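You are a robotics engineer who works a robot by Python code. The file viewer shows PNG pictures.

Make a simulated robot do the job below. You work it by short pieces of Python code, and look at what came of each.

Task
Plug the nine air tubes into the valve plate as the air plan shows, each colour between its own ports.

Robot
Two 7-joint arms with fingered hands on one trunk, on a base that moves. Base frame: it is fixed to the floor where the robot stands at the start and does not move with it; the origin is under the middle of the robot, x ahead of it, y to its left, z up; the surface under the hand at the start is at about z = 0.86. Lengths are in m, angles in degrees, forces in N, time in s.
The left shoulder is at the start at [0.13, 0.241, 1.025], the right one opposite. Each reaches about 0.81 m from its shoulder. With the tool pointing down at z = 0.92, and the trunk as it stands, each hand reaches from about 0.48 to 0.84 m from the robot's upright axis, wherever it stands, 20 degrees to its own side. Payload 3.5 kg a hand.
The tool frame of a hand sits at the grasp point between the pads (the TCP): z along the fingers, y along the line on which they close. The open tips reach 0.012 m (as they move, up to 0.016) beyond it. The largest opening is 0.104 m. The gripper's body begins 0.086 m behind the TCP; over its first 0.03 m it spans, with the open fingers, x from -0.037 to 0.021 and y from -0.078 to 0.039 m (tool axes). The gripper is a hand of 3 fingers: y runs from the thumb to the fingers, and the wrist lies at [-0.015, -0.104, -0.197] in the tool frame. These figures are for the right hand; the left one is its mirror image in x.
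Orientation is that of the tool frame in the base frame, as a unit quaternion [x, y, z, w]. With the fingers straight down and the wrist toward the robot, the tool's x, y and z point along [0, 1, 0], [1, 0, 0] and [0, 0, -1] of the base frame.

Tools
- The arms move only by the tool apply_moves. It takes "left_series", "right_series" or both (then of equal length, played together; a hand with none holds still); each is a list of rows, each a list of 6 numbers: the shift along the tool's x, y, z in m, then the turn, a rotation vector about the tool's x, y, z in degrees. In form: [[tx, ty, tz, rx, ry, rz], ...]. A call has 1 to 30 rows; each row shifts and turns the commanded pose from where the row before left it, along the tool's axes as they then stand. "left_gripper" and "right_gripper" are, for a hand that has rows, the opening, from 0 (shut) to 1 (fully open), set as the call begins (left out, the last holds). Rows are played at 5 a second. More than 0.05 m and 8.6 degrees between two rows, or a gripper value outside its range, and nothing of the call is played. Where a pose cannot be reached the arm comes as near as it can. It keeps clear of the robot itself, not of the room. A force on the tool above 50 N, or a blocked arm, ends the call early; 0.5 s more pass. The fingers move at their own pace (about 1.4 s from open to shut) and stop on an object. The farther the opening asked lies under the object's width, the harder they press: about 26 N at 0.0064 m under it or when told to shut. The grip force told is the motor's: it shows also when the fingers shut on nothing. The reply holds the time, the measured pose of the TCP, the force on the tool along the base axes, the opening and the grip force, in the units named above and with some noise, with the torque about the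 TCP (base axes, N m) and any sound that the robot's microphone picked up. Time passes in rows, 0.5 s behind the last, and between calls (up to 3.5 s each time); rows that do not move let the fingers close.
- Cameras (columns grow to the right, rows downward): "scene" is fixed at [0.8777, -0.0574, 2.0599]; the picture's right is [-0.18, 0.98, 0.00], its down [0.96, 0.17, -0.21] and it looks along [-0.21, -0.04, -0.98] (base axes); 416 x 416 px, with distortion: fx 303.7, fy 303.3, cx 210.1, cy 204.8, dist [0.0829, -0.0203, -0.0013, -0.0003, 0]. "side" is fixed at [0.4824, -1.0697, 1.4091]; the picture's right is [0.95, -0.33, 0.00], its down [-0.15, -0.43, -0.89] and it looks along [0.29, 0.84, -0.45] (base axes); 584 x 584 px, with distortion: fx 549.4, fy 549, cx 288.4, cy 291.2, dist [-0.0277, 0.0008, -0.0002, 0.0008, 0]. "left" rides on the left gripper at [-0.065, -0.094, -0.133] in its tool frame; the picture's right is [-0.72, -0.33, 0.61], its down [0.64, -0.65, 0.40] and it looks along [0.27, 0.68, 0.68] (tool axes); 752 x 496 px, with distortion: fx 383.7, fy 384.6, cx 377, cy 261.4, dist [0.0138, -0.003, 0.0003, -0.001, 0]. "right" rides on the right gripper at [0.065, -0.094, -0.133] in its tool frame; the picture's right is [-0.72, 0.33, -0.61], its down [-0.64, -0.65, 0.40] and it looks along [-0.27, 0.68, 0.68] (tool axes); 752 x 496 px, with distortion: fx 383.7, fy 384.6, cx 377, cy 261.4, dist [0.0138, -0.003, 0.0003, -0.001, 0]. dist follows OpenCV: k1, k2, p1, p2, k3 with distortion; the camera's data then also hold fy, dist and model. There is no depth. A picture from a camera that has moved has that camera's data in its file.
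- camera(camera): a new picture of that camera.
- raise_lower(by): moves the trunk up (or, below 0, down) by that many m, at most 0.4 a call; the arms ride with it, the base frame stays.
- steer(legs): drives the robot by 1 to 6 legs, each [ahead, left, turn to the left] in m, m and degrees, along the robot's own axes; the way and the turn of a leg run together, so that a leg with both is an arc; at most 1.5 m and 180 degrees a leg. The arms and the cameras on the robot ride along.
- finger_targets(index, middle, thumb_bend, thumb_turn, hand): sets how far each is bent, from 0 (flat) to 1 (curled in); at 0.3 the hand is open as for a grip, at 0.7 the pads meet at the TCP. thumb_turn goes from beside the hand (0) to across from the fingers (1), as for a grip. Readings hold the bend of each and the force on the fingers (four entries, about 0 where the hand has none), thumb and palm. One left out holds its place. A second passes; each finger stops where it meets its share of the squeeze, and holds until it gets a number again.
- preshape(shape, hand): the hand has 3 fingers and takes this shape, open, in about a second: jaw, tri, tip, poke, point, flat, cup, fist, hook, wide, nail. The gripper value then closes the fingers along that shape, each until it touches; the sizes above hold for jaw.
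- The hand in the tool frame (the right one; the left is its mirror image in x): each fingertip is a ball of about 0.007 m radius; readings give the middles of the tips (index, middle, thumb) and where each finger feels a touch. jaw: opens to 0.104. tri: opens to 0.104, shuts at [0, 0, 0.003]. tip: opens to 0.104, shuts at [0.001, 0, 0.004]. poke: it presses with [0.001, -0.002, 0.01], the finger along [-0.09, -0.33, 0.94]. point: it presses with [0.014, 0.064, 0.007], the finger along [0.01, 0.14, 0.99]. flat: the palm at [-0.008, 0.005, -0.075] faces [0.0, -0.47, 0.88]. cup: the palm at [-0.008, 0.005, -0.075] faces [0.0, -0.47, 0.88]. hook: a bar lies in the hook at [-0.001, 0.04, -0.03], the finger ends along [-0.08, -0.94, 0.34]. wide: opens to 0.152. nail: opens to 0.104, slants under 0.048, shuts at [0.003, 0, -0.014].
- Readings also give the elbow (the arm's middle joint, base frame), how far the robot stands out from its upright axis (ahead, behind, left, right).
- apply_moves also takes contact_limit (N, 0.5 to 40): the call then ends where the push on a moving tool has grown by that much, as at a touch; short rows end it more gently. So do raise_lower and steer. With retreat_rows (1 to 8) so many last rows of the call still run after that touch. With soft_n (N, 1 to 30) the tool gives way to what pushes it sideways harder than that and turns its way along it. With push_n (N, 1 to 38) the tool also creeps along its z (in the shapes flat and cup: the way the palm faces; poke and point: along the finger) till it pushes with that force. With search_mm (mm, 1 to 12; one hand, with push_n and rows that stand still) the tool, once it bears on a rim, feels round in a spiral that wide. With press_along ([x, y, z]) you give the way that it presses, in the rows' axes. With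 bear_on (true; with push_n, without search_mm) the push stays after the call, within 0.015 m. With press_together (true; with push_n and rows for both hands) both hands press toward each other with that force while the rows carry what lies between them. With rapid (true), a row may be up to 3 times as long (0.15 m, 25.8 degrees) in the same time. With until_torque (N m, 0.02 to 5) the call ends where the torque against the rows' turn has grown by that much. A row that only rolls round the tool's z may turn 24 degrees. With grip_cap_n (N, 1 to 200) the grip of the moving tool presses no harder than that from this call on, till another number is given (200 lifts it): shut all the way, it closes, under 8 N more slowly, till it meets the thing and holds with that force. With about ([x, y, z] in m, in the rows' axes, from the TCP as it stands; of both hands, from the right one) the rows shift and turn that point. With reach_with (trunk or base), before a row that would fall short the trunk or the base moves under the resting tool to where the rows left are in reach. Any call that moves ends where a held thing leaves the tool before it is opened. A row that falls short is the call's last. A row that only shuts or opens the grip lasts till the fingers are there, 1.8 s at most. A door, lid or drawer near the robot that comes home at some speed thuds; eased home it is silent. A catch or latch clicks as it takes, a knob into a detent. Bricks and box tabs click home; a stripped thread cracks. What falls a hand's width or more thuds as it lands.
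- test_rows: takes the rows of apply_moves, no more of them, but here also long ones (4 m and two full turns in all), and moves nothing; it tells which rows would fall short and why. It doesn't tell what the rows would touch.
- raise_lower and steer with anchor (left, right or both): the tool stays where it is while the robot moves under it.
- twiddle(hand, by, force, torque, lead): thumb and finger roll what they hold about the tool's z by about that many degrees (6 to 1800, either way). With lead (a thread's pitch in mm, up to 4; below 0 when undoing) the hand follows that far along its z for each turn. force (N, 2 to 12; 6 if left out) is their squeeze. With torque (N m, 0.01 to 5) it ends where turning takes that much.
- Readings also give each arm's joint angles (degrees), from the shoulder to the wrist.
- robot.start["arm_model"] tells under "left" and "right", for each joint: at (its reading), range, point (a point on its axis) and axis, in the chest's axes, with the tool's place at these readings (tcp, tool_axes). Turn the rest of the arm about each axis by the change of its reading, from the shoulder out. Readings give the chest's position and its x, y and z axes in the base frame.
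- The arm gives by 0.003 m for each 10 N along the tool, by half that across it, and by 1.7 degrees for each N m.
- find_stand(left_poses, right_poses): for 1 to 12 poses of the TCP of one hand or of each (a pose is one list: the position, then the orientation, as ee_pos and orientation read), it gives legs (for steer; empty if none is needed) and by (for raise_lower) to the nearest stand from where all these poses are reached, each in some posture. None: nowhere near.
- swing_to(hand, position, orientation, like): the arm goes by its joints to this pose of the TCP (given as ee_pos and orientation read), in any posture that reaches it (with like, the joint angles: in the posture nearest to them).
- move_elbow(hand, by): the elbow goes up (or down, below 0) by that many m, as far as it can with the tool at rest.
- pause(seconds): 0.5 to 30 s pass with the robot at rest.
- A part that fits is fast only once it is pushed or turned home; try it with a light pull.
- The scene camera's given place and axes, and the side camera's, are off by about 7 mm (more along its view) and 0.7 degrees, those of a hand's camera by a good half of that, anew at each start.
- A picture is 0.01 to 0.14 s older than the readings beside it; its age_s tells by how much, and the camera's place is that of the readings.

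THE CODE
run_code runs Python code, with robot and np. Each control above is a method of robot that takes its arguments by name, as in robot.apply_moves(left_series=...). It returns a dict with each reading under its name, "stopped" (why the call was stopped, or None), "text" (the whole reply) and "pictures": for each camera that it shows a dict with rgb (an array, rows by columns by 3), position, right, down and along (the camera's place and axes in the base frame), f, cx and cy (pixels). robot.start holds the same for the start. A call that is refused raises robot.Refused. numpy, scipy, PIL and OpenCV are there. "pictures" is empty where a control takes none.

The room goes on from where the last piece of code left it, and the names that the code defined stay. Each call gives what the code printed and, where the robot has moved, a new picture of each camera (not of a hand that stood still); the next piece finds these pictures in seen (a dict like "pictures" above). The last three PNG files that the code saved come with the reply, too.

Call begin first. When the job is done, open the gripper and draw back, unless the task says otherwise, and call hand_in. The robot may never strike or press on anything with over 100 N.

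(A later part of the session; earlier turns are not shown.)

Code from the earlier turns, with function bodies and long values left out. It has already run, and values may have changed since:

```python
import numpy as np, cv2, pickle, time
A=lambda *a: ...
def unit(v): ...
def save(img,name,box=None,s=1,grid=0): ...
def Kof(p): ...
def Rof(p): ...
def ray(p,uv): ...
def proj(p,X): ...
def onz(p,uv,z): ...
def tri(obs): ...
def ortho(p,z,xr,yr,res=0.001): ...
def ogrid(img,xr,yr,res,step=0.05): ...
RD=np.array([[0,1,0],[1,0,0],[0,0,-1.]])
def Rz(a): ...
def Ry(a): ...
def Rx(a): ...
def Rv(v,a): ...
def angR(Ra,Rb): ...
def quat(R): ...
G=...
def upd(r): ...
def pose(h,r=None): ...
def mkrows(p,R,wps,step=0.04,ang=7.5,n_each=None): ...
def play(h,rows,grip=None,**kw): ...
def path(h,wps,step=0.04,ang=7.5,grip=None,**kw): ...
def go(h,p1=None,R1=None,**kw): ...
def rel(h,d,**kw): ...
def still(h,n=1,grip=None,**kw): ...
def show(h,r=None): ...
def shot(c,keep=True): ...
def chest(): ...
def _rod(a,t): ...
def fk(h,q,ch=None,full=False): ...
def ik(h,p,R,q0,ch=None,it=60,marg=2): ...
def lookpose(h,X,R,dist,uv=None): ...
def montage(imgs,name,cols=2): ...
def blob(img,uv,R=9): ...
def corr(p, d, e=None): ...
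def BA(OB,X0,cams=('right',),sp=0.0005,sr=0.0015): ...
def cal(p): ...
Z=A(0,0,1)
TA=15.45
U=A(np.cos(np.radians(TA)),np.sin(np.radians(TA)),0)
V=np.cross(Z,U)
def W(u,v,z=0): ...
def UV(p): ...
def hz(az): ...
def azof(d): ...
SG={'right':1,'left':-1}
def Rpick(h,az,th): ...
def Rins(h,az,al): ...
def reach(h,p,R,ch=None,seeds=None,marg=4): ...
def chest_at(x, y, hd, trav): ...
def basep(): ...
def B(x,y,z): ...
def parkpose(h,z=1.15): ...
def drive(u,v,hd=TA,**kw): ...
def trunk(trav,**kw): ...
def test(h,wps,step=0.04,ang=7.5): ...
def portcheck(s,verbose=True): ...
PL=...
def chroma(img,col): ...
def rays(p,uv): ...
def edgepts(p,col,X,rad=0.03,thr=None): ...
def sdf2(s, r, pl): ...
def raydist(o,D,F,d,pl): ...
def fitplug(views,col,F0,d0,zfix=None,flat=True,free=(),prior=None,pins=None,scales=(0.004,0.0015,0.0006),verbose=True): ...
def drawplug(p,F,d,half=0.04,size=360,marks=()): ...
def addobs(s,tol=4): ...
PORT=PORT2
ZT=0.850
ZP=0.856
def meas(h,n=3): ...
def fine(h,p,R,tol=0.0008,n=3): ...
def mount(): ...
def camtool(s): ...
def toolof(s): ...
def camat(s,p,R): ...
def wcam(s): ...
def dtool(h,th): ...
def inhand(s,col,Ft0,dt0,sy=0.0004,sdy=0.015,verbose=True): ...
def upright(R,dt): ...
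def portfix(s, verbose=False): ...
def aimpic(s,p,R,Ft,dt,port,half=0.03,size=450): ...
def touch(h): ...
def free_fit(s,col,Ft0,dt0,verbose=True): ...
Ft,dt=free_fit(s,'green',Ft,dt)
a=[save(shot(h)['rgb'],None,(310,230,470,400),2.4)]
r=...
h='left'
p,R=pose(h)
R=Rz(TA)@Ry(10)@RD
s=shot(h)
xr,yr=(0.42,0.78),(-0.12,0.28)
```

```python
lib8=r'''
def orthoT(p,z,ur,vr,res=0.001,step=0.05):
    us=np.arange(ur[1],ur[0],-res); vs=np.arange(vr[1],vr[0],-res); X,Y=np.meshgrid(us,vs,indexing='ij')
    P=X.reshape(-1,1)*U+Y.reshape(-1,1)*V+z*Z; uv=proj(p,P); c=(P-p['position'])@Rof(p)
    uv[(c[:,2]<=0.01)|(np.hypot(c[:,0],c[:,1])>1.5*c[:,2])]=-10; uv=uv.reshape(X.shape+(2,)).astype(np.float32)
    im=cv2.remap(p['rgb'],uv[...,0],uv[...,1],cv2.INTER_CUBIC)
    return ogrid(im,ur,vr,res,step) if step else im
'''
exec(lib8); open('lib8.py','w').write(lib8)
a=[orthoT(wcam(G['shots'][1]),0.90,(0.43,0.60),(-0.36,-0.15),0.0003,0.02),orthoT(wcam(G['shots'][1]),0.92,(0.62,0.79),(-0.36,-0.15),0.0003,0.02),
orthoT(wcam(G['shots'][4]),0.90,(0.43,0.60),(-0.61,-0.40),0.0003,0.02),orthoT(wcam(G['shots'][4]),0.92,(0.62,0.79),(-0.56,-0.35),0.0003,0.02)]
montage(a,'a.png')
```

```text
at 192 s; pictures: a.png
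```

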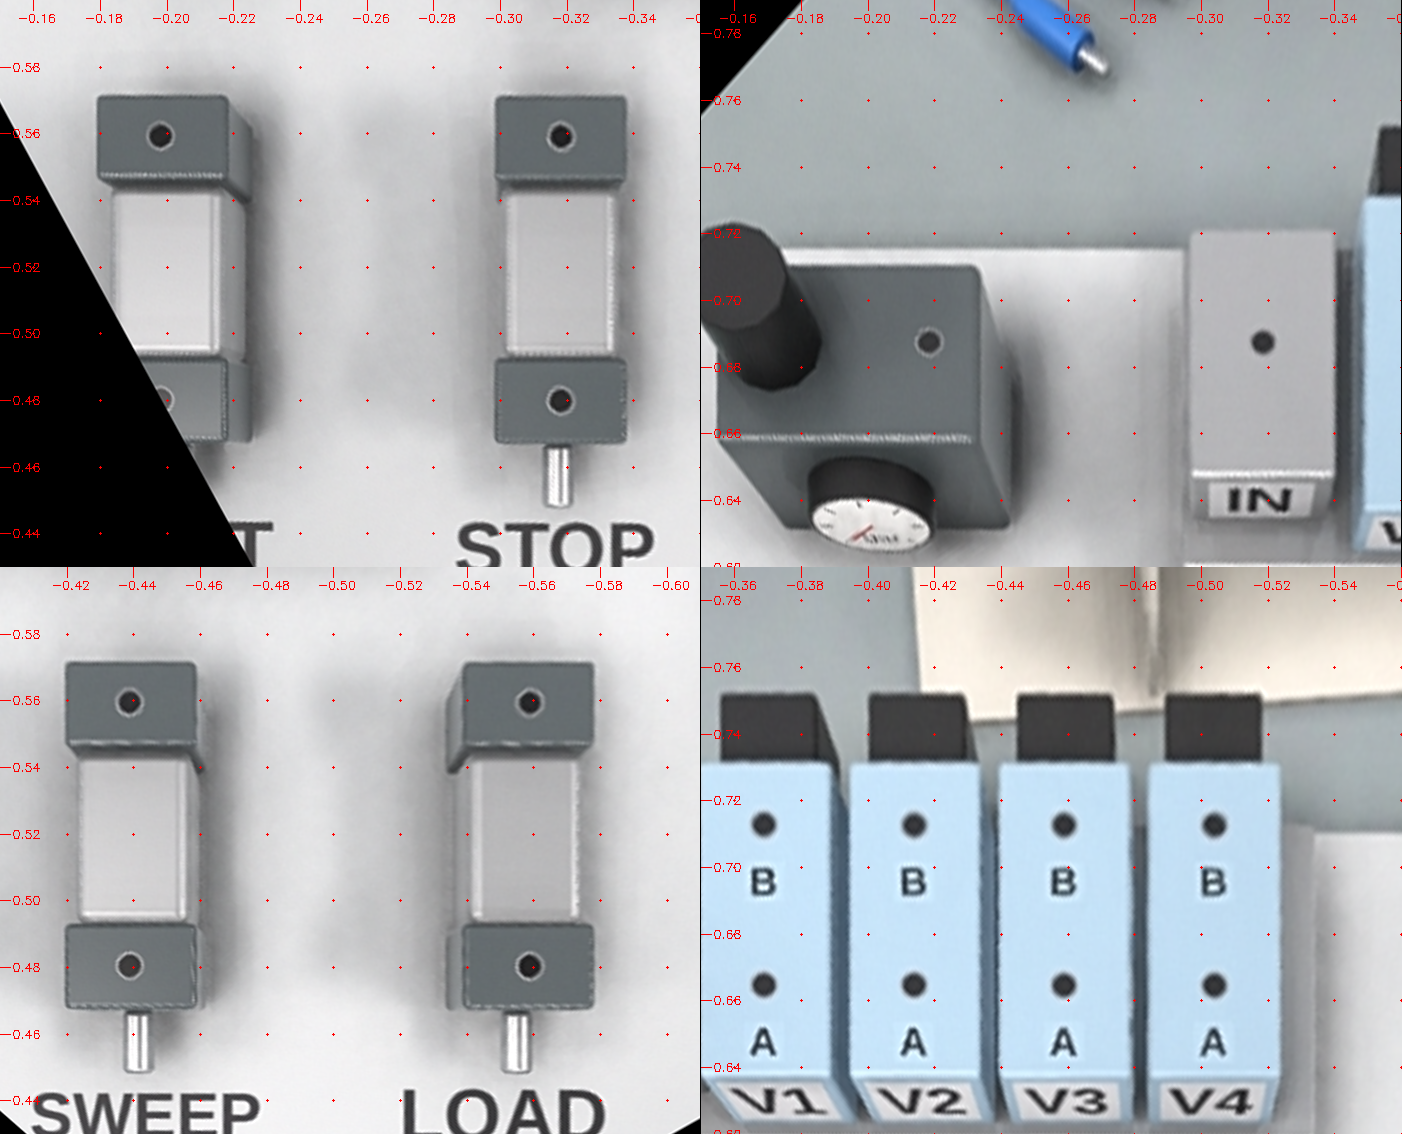

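```python
lib9=r'''
def PC(h): return A(SG[h]*0.003,-0.001,-0.0145)
def touch(h):
    r=G['st']; t=G['last'].get(h+'_touch'); f=lambda a:None if a is None else (A(a)*1000).round(1).tolist()
    print('  w',r[h+'_gripper_width'],'ff',r[h+'_finger forces'][:5],'F',r[h+'_force'],'tips',f(r[h+'_fingertips'][::2]),'touch',None if t is None else [f(x) for x in t])
def Rcase(h,d,case): return Rpick(h,azof(d)+(0 if case=='A' else 180),0)
HOLD=globals().get('HOLD',{})
def pick(h,col,F,d,case,sp=0.017,zs=ZT,high=0.06,op=0.23,lift=0.03,grip=10):
    zc=zs+0.006
    if G['st'][h+'_shape']!='nail': upd(robot.preshape(shape='nail',hand=h))
    def target(F,d):
        R=Rcase(h,d,case); p=F-d*sp-R@A(PC(h)[0],0,PC(h)[2]); p[2]=zs+0.0065+PC(h)[2]; return p,R
    p,R=target(F,d); a=[]
    go(h,p+A(0,0,high),R,grip=op); still(h,1); s=shot(h)
    F,d=fitplug([wcam(s)],col,F,d,zfix=zc,scales=(0.003,0.0015,0.0006)); p,R=target(F,d); a.append(drawplug(wcam(s),F,d,0.035,350))
    go(h,p+A(0,0,0.014),R,step=0.02); still(h,1); s=shot(h); pt,Rt=toolof(s)
    F1,d1=fitplug([wcam(s)],col,F,d,zfix=zc,scales=(0.0015,0.0006)); a.append(drawplug(wcam(s),F1,d1,0.035,350))
    if np.linalg.norm(F1-F)>0.005 or d1@d<0.98:
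        montage(a,'a.png',4); raise RuntimeError('plug fit jumped')
    F=F1; d=unit(d+d1); p,R=target(F,d); e=p-pt; e[2]=0
    go(h,pose(h)[0]+e-A(0,0,0.005),R)
    r=rel(h,(0,0,p[2]-pose(h)[0][2]-0.005),step=0.002,contact_limit=2); zt=pose(h)[0][2]; print('  touch z',zt,'expected',round(p[2],4)); touch(h)
    if abs(zt-p[2])>0.0035:
        s=shot(h); a.append(drawplug(wcam(s),F,d,0.035,350)); montage(a,'a.png',4); raise RuntimeError('touch height off')
    r=still(h,6,grip=0.0,grip_cap_n=5,push_n=3); touch(h)
    s=shot(h); pt,Rt=toolof(s)
    if G['st'][h+'_gripper_width']<0.004: raise RuntimeError('nothing gripped')
    F,d=fitplug([wcam(s)],col,F,d,zfix=zc,scales=(0.0015,0.0006)); a.append(drawplug(wcam(s),F,d,0.035,350))
    Ft,dt=Rt.T@(F-pt),Rt.T@d; sp1=(Ft-PC(h))@dt
    print('  in tool F',(Ft*1000).round(1),'d',dt.round(3),'pinch at %.1f mm'%(sp1*1000))
    HOLD[h]=dict(col=col,case=case,sp=float(sp1),th=0.0,sx=SG[h]*(1 if case=='A' else -1))
    rel(h,(0,0,0.008),step=0.008); r=rel(h,(0,0,lift-0.008),step=0.008,grip=0.0,grip_cap_n=grip); still(h,1); touch(h)
    s=shot(h); a.append(drawplug(camtool(s),Ft,dt,0.035,350)); montage(a,'a.png',4)
def dth(h,th): 
    t=np.radians(th); return A(HOLD[h]['sx']*np.cos(t),0,np.sin(t))
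def Rlean(h,f,phi):
    # the pin's first direction is f; lean phi takes the pin down
    t=np.radians(phi); x=HOLD[h]['sx']*(f*np.cos(t)-Z*np.sin(t)); z=-Z*np.cos(t)-f*np.sin(t); return np.stack([x,np.cross(z,x),z],1)
def pivposes(h,Wp,f,bs,phis,back=0.0,depth=0.006):
    L=HOLD[h]['sp']+0.009; T=Wp-f*(0.003+back)-Z*depth; out=[]
    for b,ph in zip(bs,phis):
        R=Rlean(h,f,ph); C=T-L*(f*np.cos(np.radians(b))-Z*np.sin(np.radians(b))); out.append((C-R@PC(h),R))
    return out
'''
exec(lib9); open('lib9.py','w').write(lib9)
h='left'; s=G['shots'][-1]
F,d=fitplug([wcam(s)],'green',A(0.657,0.086,ZP),hz(-98),zfix=ZP)
pick(h,'green',F,d,'A')
Wp=PORT['LIFTr']+V*0.020; f=-V
ps=pivposes(h,Wp,f,[50,60,70,80,90],[50,40,30,20,10]); p0,R0=pivposes(h,Wp,f,[50],[50],back=0.008)[0]
wp=[(pose(h)[0]+A(0,0,0.07),pose(h)[1]),(p0+A(0,0,0.04),R0),(p0,R0)]
print(test(h,wp+ps))
```

```text
fit F [0.6573 0.087  0.856 ] az -98.4 el -0.0 [(102, 0.34)] {}
fit F [0.656  0.0859 0.856 ] az -98.7 el -0.0 [(166, 0.33)] {}
fit F [0.6575 0.0872 0.856 ] az -99.4 el 0.0 [(156, 0.33)] {}
STOPPED: stopped in row 7 (left hand): the force on the tool changed by as much as was asked; the commanded pose now lies on the row's line, as far along as the tool got
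  touch z 0.8428 expected 0.842
  w 0.0242 ff [1.1, 0.0, 0.1, 0.0, 0.0] F [0.4, 0.0, 1.4] tips [[-1.8, 19.3, -14.2], [-2.2, -20.2, -15.1]] touch [[-5.7, 14.4, -6.9], None, None]
  w 0.0082 ff [8.1, 0.0, 0.0, 0.0, 5.7] F [0.9, 0.0, 4.5] tips [[-4.2, 10.5, -13.9], [-3.1, -13.1, -15.3]] touch [[-4.4, 8.5, -10.6], None, [-2.7, -7.8, -13.8]]
fit F [0.6549 0.0867 0.856 ] az -99.1 el -0.0 [(167, 0.39)] {}
  in tool F [-21.2  -2.1 -12.9] d [-1.     0.005 -0.005] pinch at 18.2 mm
  w 0.0064 ff [9.0, 0.1, 0.0, 0.1, 8.8] F [0.1, -0.1, -0.7] tips [[-3.1, 8.6, -13.6], [-2.4, -12.9, -15.0]] touch [[-2.7, 4.9, -13.4], None, [-3.2, -8.1, -12.6]]
every row is in reach
left fingertips at the last pose, as now bent (base frame): [[0.596, -0.019, 0.922], [0.585, -0.017, 0.967], [0.575, -0.024, 0.923]]
at 202 s; pictures: scene, left, side, a.png
```

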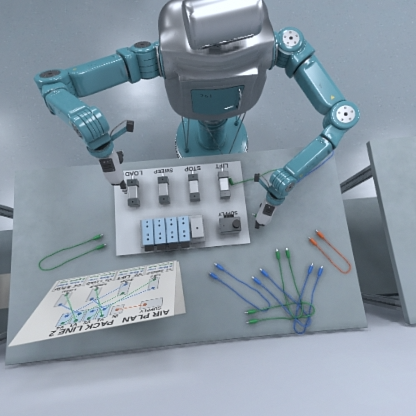

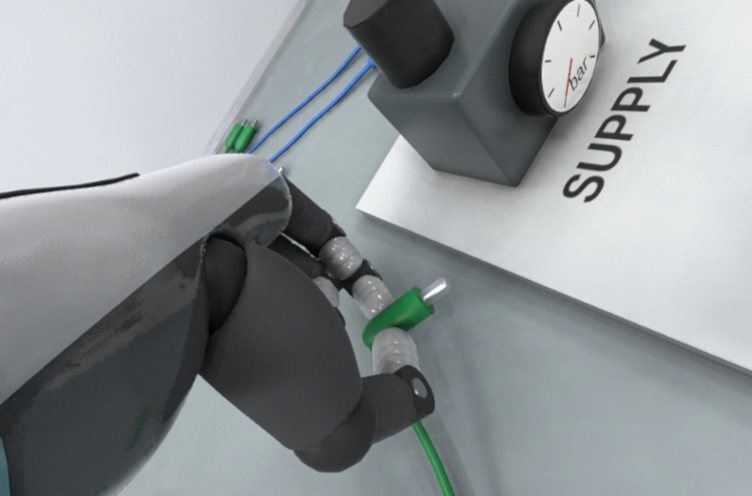

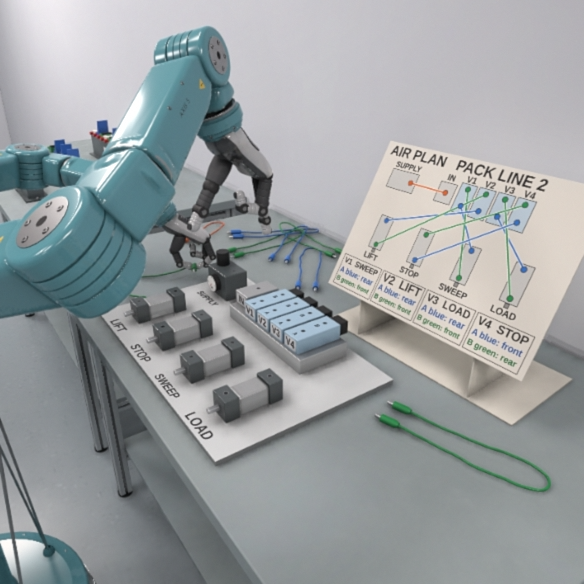

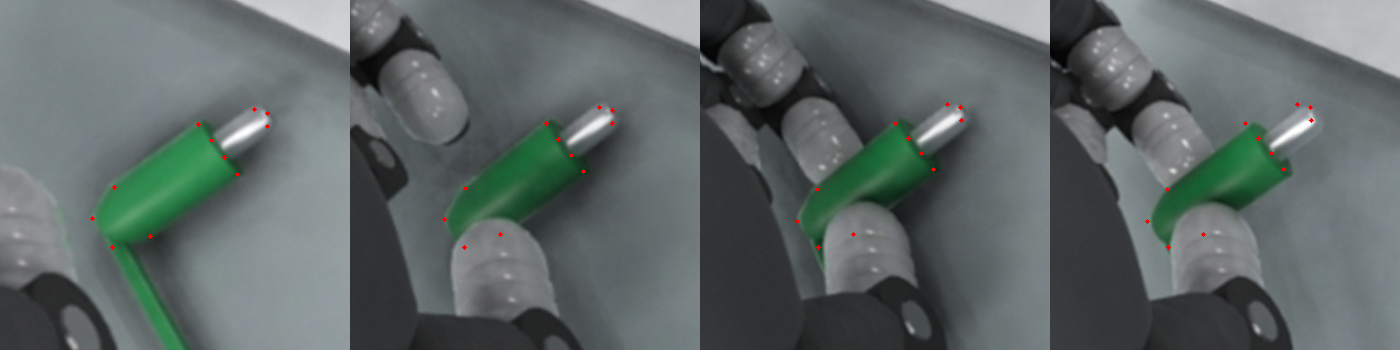

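```python
path(h,wp[:2],step=0.02,ang=6); r=path(h,wp[2:],step=0.005,contact_limit=4); still(h,1); touch(h)
crop=lambda s:save(s['rgb'],None,(330,250,490,410) if s['cam']=='left' else (262,250,422,410),2.4)
a=[crop(shot(h))]
for p,R in ps:
    r=path(h,[(p,R)],step=0.002,ang=2.5,contact_limit=5); touch(h); a.append(crop(shot(h)))
    if r['stopped']: break
montage(a,'a.png',3)
```

```text
w 0.0063 ff [9.1, 0.1, 0.0, 0.0, 8.6] F [-0.3, 0.7, -0.2] tips [[-3.1, 8.6, -13.6], [-2.4, -12.9, -15.0]] touch [[-2.9, 4.0, -12.6], None, [-3.1, -8.1, -12.6]]
  w 0.0063 ff [9.2, 0.0, 0.0, 0.1, 8.7] F [0.0, 0.2, -1.1] tips [[-3.1, 8.6, -13.6], [-2.4, -12.9, -15.0]] touch [[-2.9, 4.0, -13.0], None, [-2.8, -8.5, -13.0]]
  w 0.0064 ff [8.1, 0.1, 0.1, 0.0, 8.0] F [-1.1, 1.1, 0.4] tips [[-3.5, 8.9, -14.7], [-2.6, -13.3, -15.8]] touch [[-2.5, 4.0, -13.0], None, [-3.0, -8.6, -12.5]]
  w 0.0059 ff [8.8, 0.1, 0.1, 0.0, 8.6] F [0.2, 2.8, 0.1] tips [[-3.4, 8.9, -14.1], [-2.6, -13.3, -15.8]] touch [[-3.1, 4.5, -10.4], None, [-3.5, -8.0, -12.5]]
  w 0.0054 ff [9.8, 0.0, 0.0, 0.1, 9.0] F [0.0, 1.4, -0.3] tips [[-3.2, 9.2, -13.3], [-2.7, -14.2, -14.8]] touch [[-3.5, 4.1, -9.7], None, [-2.8, -7.5, -10.9]]
  w 0.0061 ff [7.5, 0.0, 0.0, 0.0, 7.2] F [0.3, 0.5, 0.0] tips [[-3.2, 9.2, -13.3], [-3.5, -13.0, -15.3]] touch [[-2.0, 3.1, -11.2], None, [-1.3, -8.3, -10.8]]
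at 215 s; pictures: scene, left, side, a.png
```

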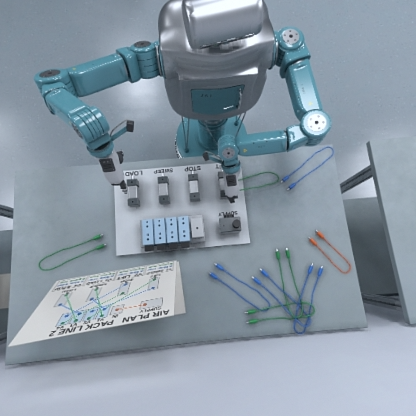

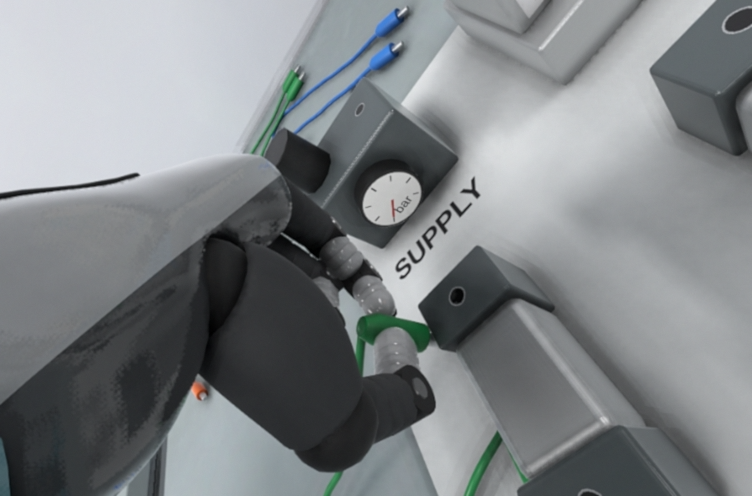

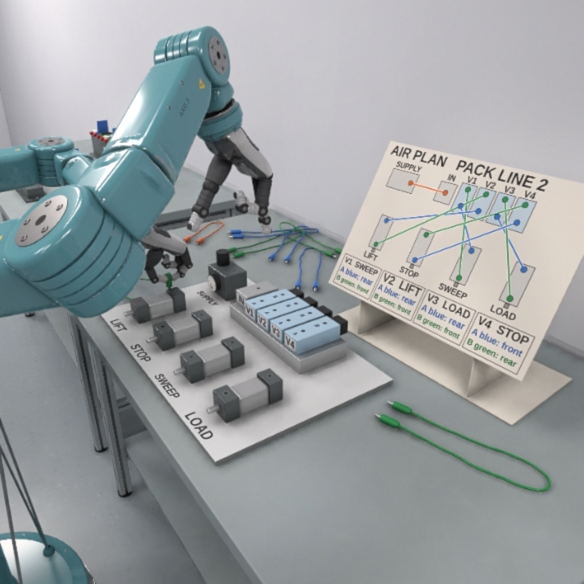

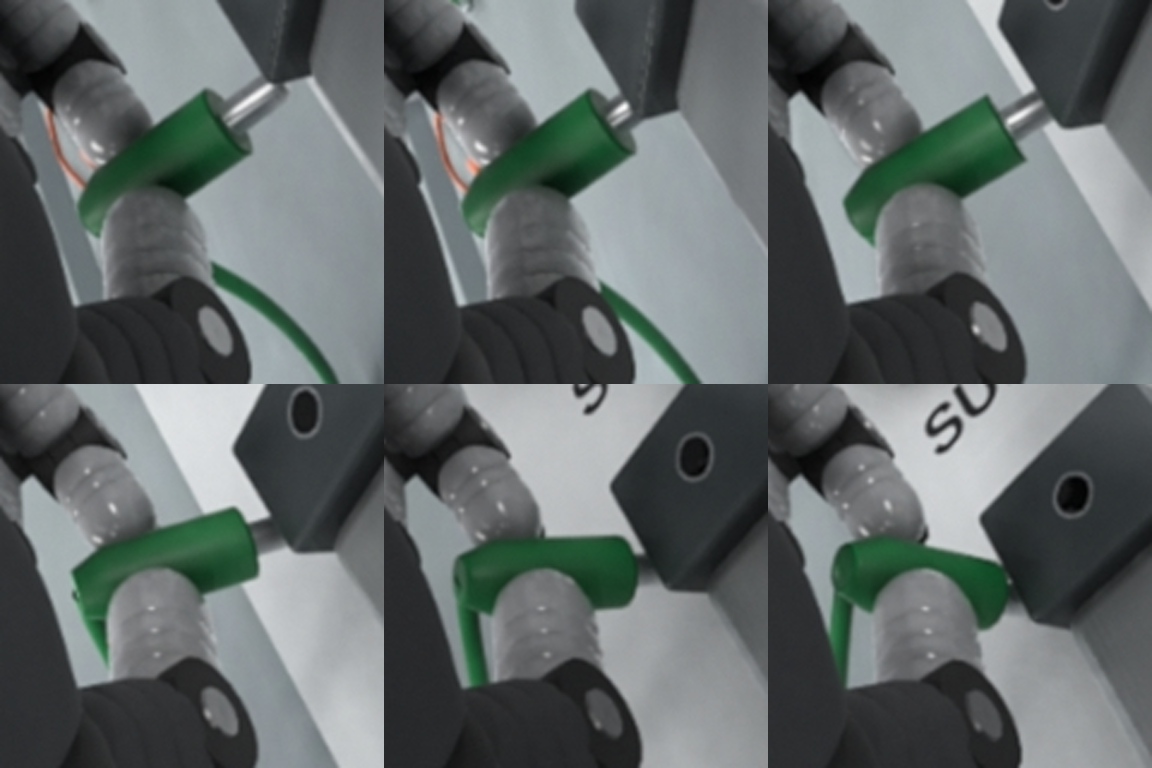

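```python
rel(h,-f*0.004,step=0.002); rel(h,(0,0,0.022),step=0.01); still(h,1); touch(h)
s=shot(h)
lib10=r'''
def pinchc(h):
    t=G['last'].get(h+'_touch'); ft=A(G['st'][h+'_fingertips'])
    c=(ft[0]+ft[2])/2; return 0.5*(c+PC(h))
def holdfit(h,s,ths=None,extra=(),verbose=True,pin=None,ssp=0.003):
    H=HOLD[h]; c0=PC(h).copy(); best=None; ct=camtool(s)
    def prior(F,d):
        v=F-c0; sp=v@d; off=v-d*sp; n=np.cross(d,[0,1,0])
        return np.r_[(sp-H['sp'])/ssp,off[1]/0.0005,off@n/0.001,d[1]/0.06]
    uv=edgepts(ct,H['col'],c0+dth(h,H['th'])*0.005); D=rays(ct,uv)
    for th in (ths if ths is not None else [H['th']-12,H['th'],H['th']+12]):
        d0=dth(h,th); F,d=fitplug([ct]+list(extra),H['col'],c0+d0*H['sp'],d0,flat=False,prior=prior,scales=(0.002,0.001,0.0005),verbose=False,pins=None if pin is None else [(ct,np.array(pin,float))])
        v,ss=raydist(ct['position'],D,F,d,PL); sc=np.exp(-(v/0.0004)**2)[ss>-0.031].sum()-0.5*(prior(F,d)**2).sum()
        if best is None or sc>best[0]: best=(sc,F,d)
    _,F,d=best; th=np.degrees(np.arctan2(d[2],d[0]*H['sx'])); v=F-c0
    if verbose: print('  hold F',(F*1000).round(1),'d',d.round(3),'th %.1f sp %.1f'%(th,v@d*1000),'off',((v-d*(v@d))*1000).round(1),'tip',((F+d*PL['pin'])*1000).round(1),'score %.0f'%best[0])
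    H['F']=F; H['d']=d; H['th']=th
    return F,d
'''
exec(lib10); open('lib10.py','w').write(lib10)
HOLD[h]['th']=75; Ft,dt=holdfit(h,s)
sd=cal(shot('side',False)); pt,Rt=toolof(s)
montage([drawplug(camtool(s),Ft,dt,0.03,600),drawplug(sd,pt+Rt@Ft,Rt@dt,0.03,600)],'a.png')
```

```text
w 0.006 ff [4.4, 0.0, 0.1, 0.1, 4.4] F [-0.2, -0.5, 0.7] tips [[-3.5, 9.5, -12.5], [-3.5, -13.0, -15.3]] touch [[-2.4, 3.2, -13.2], None, [-2.5, -8.5, -12.4]]
  hold F [-9.  -4.   5.2] d [-0.423 -0.071  0.904] th 64.9 sp 20.5 off [ 2.7 -1.6  1.1] tip [-14.   -4.9  16. ] score 118
at 217 s; pictures: scene, left, side, a.png
```

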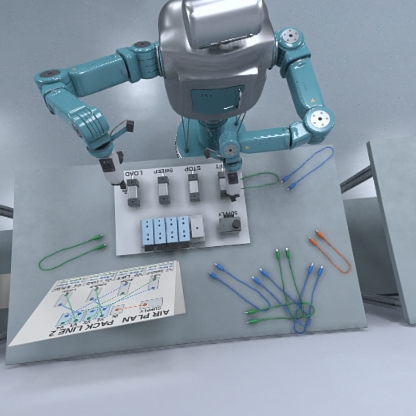

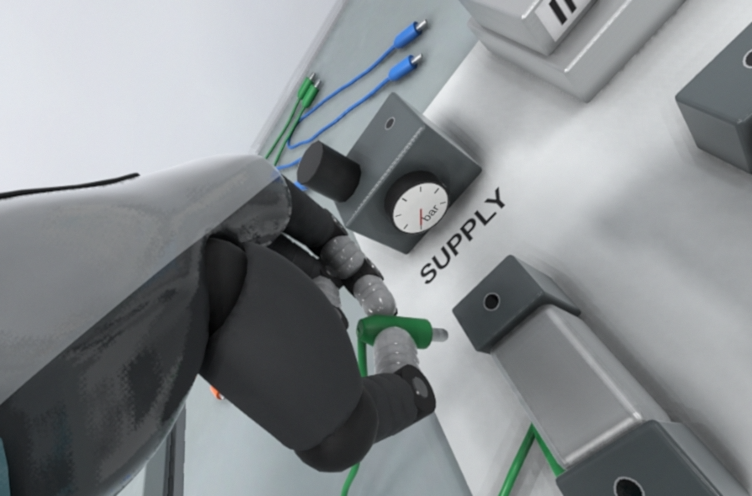

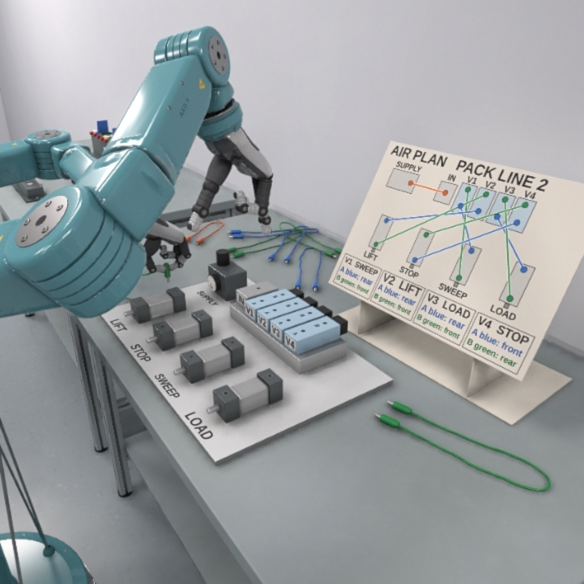

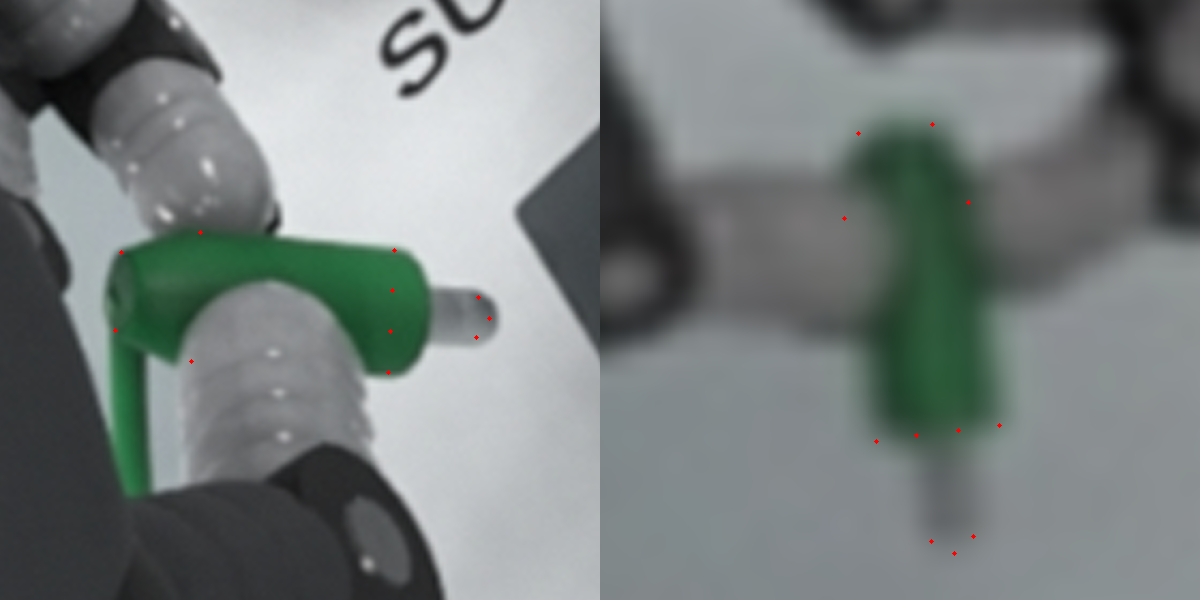

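```python
lib11=r'''
def tipt(h): return HOLD[h]['F']+HOLD[h]['d']*PL['pin']
def hover(h,port,dz=0.006,R=None,via=0.025,step=0.015):
    R=upright(pose(h)[1] if R is None else R,HOLD[h]['d']); p=PORT[port]+A(0,0,dz)-R@tipt(h)
    wp=[(p+A(0,0,via),R),(p,R)] if via else [(p,R)]
    t=test(h,wp+[(p-A(0,0,dz+0.012),R)])
    if 'every row' not in t: print(t); raise RuntimeError('reach')
    path(h,wp,step=step,ang=5); still(h,1)
def aim(h,port,refit=True,pic=True,**kw):
    s=shot(h)
    if refit: holdfit(h,s,**kw)
    pp,RR,o=portfix(s,True); e=pp+RR@tipt(h)-PORT[port]; d=RR@HOLD[h]['d']
    print('  tip-port mm (u,v,z)',(UV(e)*1000).round(1),'lean deg',np.degrees(UV(d)[:2]).round(1),'port seen',port in o)
    G['aimpic']=aimpic(s,pp,RR,HOLD[h]['F'],HOLD[h]['d'],port,0.035,500)
    if pic: save(G['aimpic'],'a.png')
    return e
'''
exec(lib11); open('lib11.py','w').write(lib11)
port='LIFTf'
hover(h,port,via=0.015); touch(h); e=aim(h,port)
```

```text
w 0.006 ff [4.5, 0.1, 0.0, 0.1, 4.4] F [-0.9, 0.4, 0.0] tips [[-3.5, 9.5, -12.5], [-3.5, -13.0, -15.3]] touch [[-1.9, 4.1, -13.7], None, [-2.6, -8.0, -13.2]]
  hold F [-9.2 -4.2  5. ] d [-0.435 -0.081  0.897] th 64.1 sp 20.4 off [ 2.7 -1.6  1.1] tip [-14.5  -5.2  15.7] score 119
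 portfix [ 0.4 -0.9  0.1 -0.4 -2.   0.9] ['LIFTf', 'LIFTr', 'STOPf'] res 0.24
  tip-port mm (u,v,z) [ 0.8 -1.3  7. ] lean deg [-0.5 -0.9] port seen True
at 219 s; pictures: scene, left, side, a.png
```

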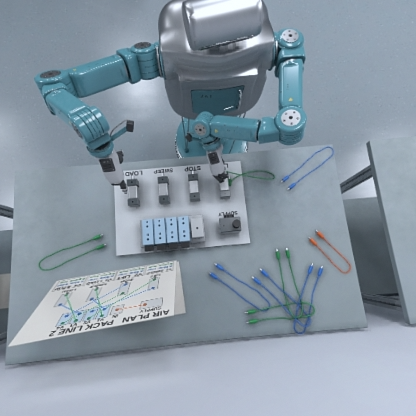

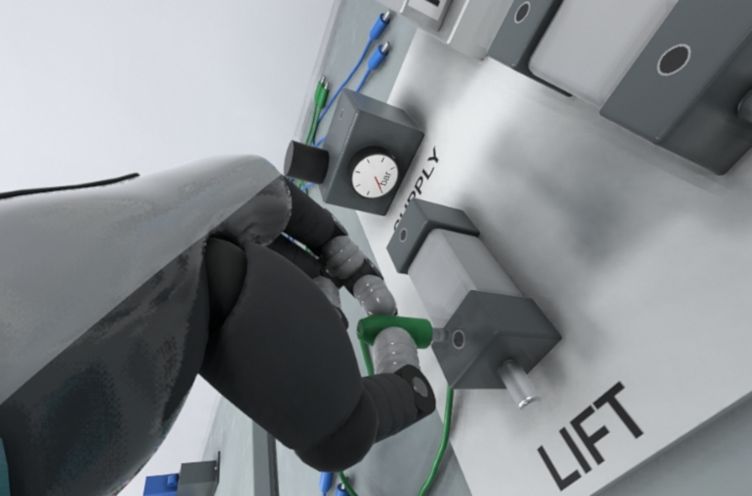

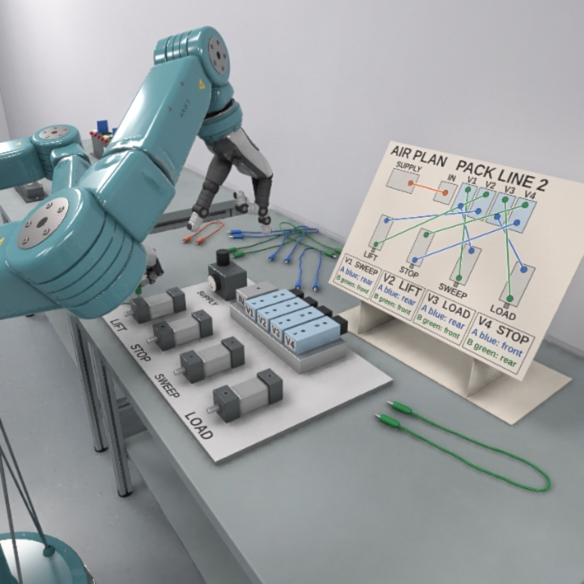

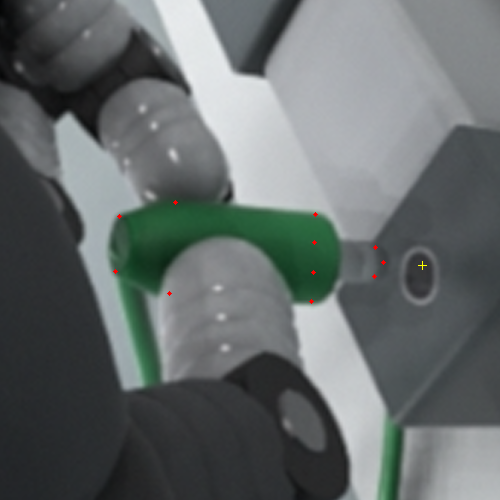

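```python
rel(h,(-e[0],-e[1],-0.005),step=0.002); still(h,1); e=aim(h,port); a=[G['aimpic']]
if np.hypot(e[0],e[1])>0.0006: rel(h,(-e[0],-e[1],0)); still(h,1)
for i in range(5):
    r=rel(h,(0,0,-0.002),step=0.001,contact_limit=2.5); r2=still(h,2); touch(h)
    if G['st'][h+'_gripper_width']<0.003: break
    e=aim(h,port); a.append(G['aimpic'])
    if r['stopped'] or G['st'][h+'_force'][2]>2: break
montage(a,'a.png',3)
```

```text
hold F [-9.3 -4.2  5.1] d [-0.433 -0.082  0.898] th 64.2 sp 20.6 off [ 2.6 -1.6  1.1] tip [-14.5  -5.2  15.9] score 119
 portfix [ 0.5 -0.5  0.6 -0.5  1.  -0.3] ['LIFTf', 'LIFTr', 'STOPf'] res 0.15
  tip-port mm (u,v,z) [-0.3  0.2  0.5] lean deg [-0.6 -0.7] port seen True
  w 0.006 ff [4.5, 0.1, 0.0, 0.0, 4.4] F [-0.5, 0.6, -0.1] tips [[-3.5, 9.5, -12.5], [-3.5, -13.0, -15.3]] touch [[-2.7, 3.8, -12.9], None, [-1.7, -7.7, -13.3]]
  hold F [-9.4 -4.4  5. ] d [-0.437 -0.084  0.896] th 64.0 sp 20.5 off [ 2.6 -1.6  1.1] tip [-14.6  -5.4  15.7] score 119
 portfix [-1.   0.5  0.7 -1.4 -1.7  0.8] ['LIFTf', 'LIFTr', 'STOPf'] res 1.08
  tip-port mm (u,v,z) [-0.6  0.  -0.6] lean deg [-0.7 -1. ] port seen True
  w 0.006 ff [4.8, 0.1, 0.0, 0.0, 4.6] F [0.1, 0.1, 1.1] tips [[-3.5, 9.5, -12.5], [-3.5, -13.0, -15.3]] touch [[-2.0, 4.2, -12.5], None, [-2.3, -7.7, -12.9]]
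  hold F [-10.5  -4.4   4.2] d [-0.496 -0.083  0.864] th 60.2 sp 20.2 off [ 2.5 -1.7  1.3] tip [-16.5  -5.4  14.6] score 121
 portfix [-0.9 -0.6 -0.2 -1.3 -1.9  1.4] ['LIFTf', 'LIFTr', 'STOPf'] res 0.68
  tip-port mm (u,v,z) [-0.7 -1.  -1.9] lean deg [-0.6 -4.8] port seen True
  w 0.0063 ff [8.3, 0.0, 0.1, 0.0, 8.5] F [0.0, 0.1, 2.1] tips [[-3.6, 9.5, -13.9], [-3.5, -13.0, -15.3]] touch [[-2.1, 3.7, -10.2], None, [-2.8, -8.1, -12.4]]
  hold F [-9.6 -3.9  4.7] d [-0.463 -0.064  0.884] th 62.4 sp 20.2 off [ 2.7 -1.6  1.3] tip [-15.2  -4.7  15.3] score 117
 portfix [-0.2 -0.2 -0.3 -1.3 -1.9  1.8] ['LIFTf', 'LIFTr', 'STOPf'] res 0.69
  tip-port mm (u,v,z) [-0.2 -0.6 -3.6] lean deg [ 0.6 -2.7] port seen True
at 225 s; pictures: scene, left, side, a.png
```

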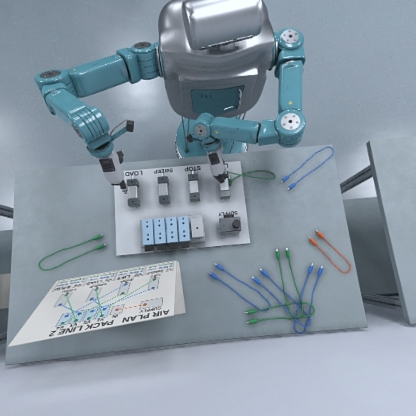

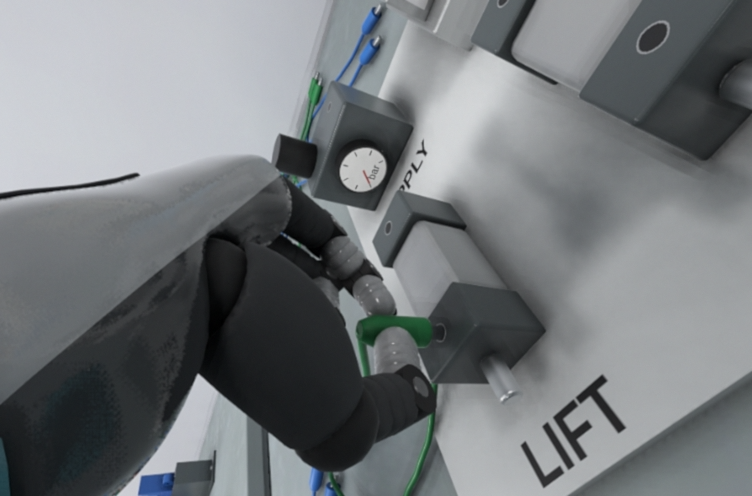

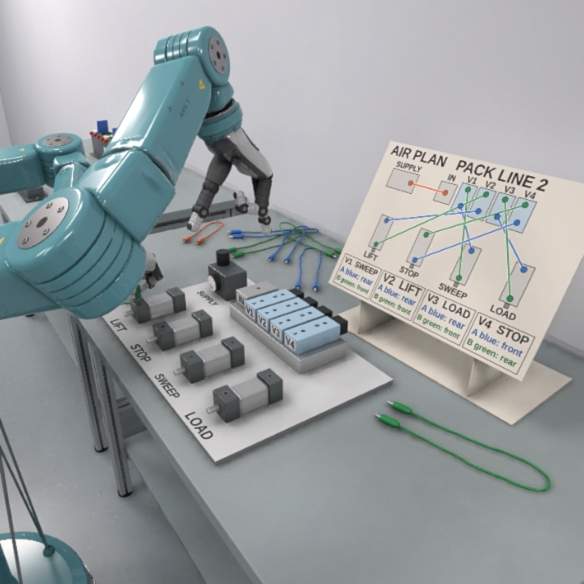

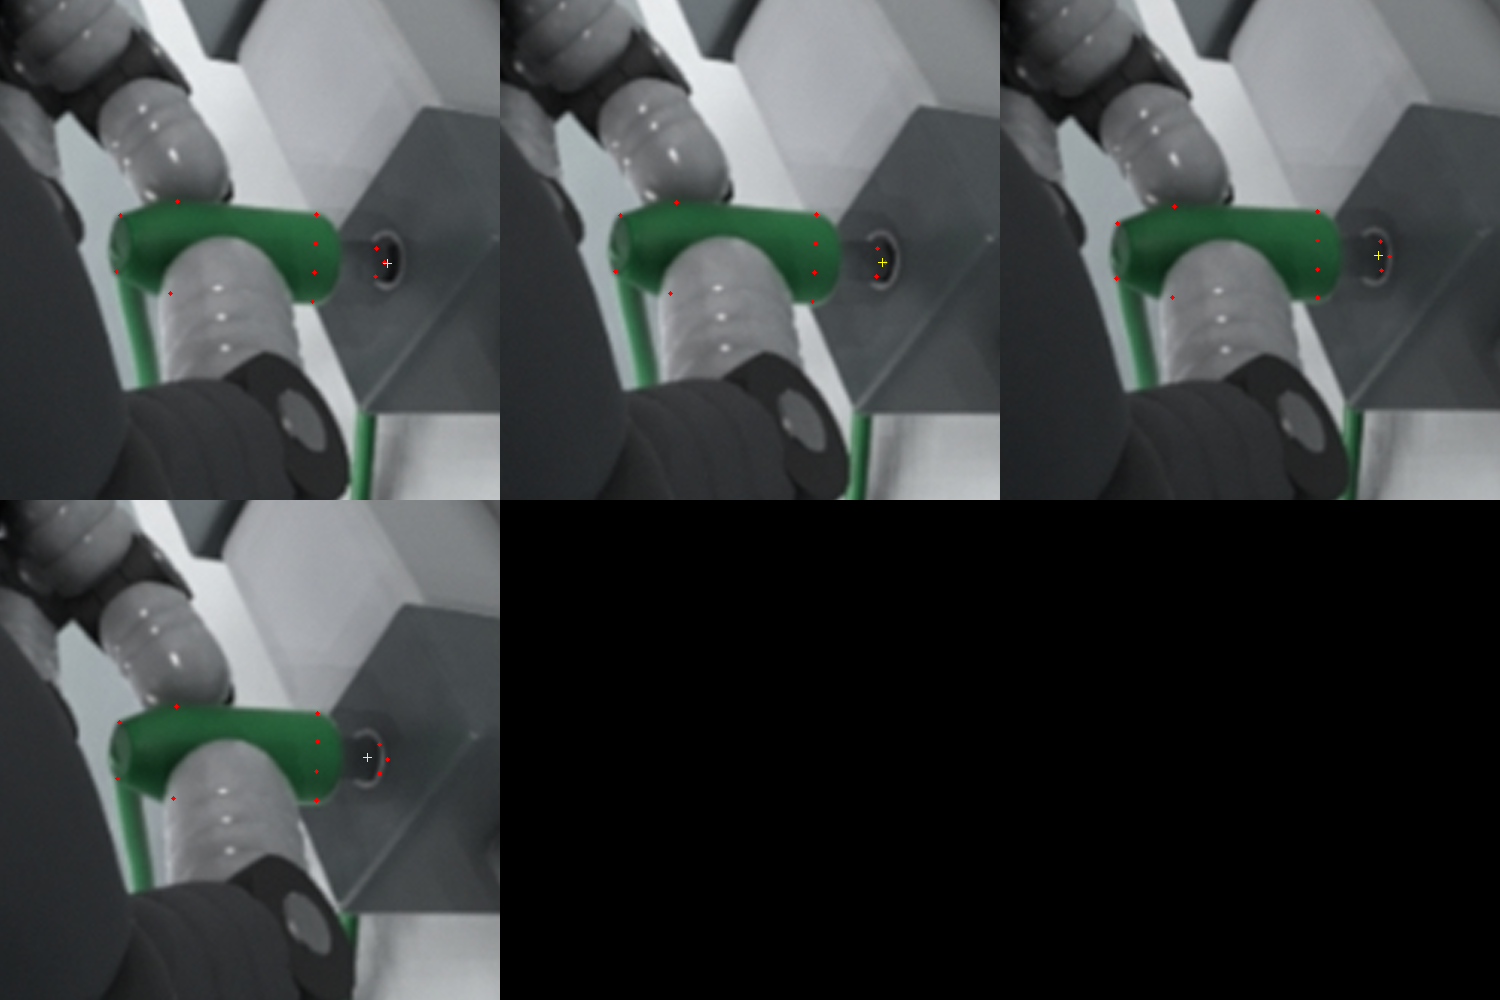

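```python
a=[]; G['used'].add(port)
for i in range(6):
    r=rel(h,(0,0,-0.002),step=0.001,contact_limit=8); r2=still(h,2); touch(h)
    if G['st'][h+'_gripper_width']<0.003: break
    e=aim(h,port); a.append(G['aimpic'])
    if r['stopped'] or G['st'][h+'_force'][2]>12: break
montage(a,'a.png',3)
```

```text
w 0.0066 ff [8.4, 0.0, 0.0, 0.1, 8.2] F [0.2, -0.1, 3.4] tips [[-3.6, 9.5, -13.9], [-3.5, -13.0, -15.3]] touch [[-1.7, 3.8, -10.4], None, [-2.7, -8.4, -12.0]]
  hold F [-9.6 -3.9  4.7] d [-0.458 -0.056  0.887] th 62.7 sp 20.2 off [ 2.6 -1.7  1.3] tip [-15.1  -4.5  15.4] score 121
 portfix [-0.4 -0.   0.5 -0.2 -0.1  0.5] ['LIFTr', 'STOPf'] res 0.05
  tip-port mm (u,v,z) [ 0.1 -0.2 -5.1] lean deg [ 1.  -2.3] port seen False
  w 0.0067 ff [8.7, 0.1, 0.0, 0.0, 9.3] F [-0.4, 0.4, 4.3] tips [[-3.6, 9.5, -13.9], [-3.5, -13.0, -15.3]] touch [[-1.6, 3.8, -9.8], None, [-1.9, -8.4, -10.6]]
  hold F [-9.3 -4.1  4.7] d [-0.441 -0.071  0.894] th 63.7 sp 20.2 off [ 2.6 -1.6  1.2] tip [-14.6  -4.9  15.5] score 122
 portfix [-0.2  0.3  0.4  0.1 -0.2  0.2] ['LIFTr', 'STOPf'] res 0.03
  tip-port mm (u,v,z) [ 0.3  0.2 -5.9] lean deg [ 0.1 -1.3] port seen False
  w 0.0065 ff [10.3, 0.0, 0.1, 0.1, 10.7] F [-1.1, -0.3, 8.3] tips [[-3.6, 9.5, -13.9], [-3.5, -13.0, -15.3]] touch [[-1.8, 4.0, -10.4], None, [-1.6, -8.6, -10.6]]
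  hold F [-9.5 -4.8  3.1] d [-0.474 -0.106  0.874] th 61.5 sp 18.8 off [ 2.5 -1.8  1.1] tip [-15.1  -6.   13.6] score 117
 portfix [-0.4 -1.1  0.6 -0.1 -0.2  0.2] ['LIFTr', 'STOPf'] res 0.05
  tip-port mm (u,v,z) [-1.  -1.5 -6.1] lean deg [-1.8 -3.5] port seen False
  w 0.0066 ff [10.9, 0.0, 0.0, 0.2, 10.9] F [-0.4, 0.4, 9.0] tips [[-3.6, 9.5, -13.9], [-3.5, -13.0, -15.3]] touch [[-1.4, 4.2, -9.6], None, [-2.1, -7.9, -10.9]]
  hold F [-9.2 -4.7  2.5] d [-0.476 -0.108  0.873] th 61.4 sp 18.2 off [ 2.5 -1.8  1.1] tip [-14.9  -6.   13. ] score 123
 portfix [-0.3 -0.1  0.8 -0.  -0.3  0.4] ['LIFTr', 'STOPf'] res 0.04
  tip-port mm (u,v,z) [-1.3 -1.9 -6.5] lean deg [-1.9 -3.6] port seen False
  w 0.0071 ff [11.0, 0.1, 0.0, 0.0, 11.1] F [-0.5, -0.2, 8.7] tips [[-3.6, 9.5, -13.9], [-3.5, -13.0, -15.3]] touch [[-2.4, 3.6, -10.7], None, [-2.1, -7.9, -9.4]]
  hold F [-7.5 -3.6  1.1] d [-0.434 -0.067  0.898] th 64.2 sp 16.2 off [ 2.5 -1.5  1.1] tip [-12.7  -4.4  11.9] score 128
 portfix [-0.4  0.2  0.6 -0.2 -0.1  0.6] ['LIFTr', 'STOPf'] res 0.06
  tip-port mm (u,v,z) [ 0.1 -0.4 -7.6] lean deg [ 0.5 -0.9] port seen False
  w 0.0071 ff [11.2, 0.1, 0.0, 0.0, 11.3] F [0.2, 0.7, 7.4] tips [[-3.6, 9.5, -13.9], [-3.0, -14.1, -15.5]] touch [[-2.9, 4.3, -9.8], None, [-1.5, -7.5, -10.0]]
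  hold F [-6.1 -2.8  0.4] d [-0.375 -0.031  0.927] th 68.0 sp 15.0 off [ 2.5 -1.3  1. ] tip [-10.6  -3.2  11.5] score 127
 portfix [ 0.3 -0.1  0.2 -0.7  0.1  0.6] ['LIFTr', 'STOPf'] res 0.03
  tip-port mm (u,v,z) [ 1.1  0.8 -8. ] lean deg [2.5 2.9] port seen False
at 234 s; pictures: scene, left, side, a.png
```

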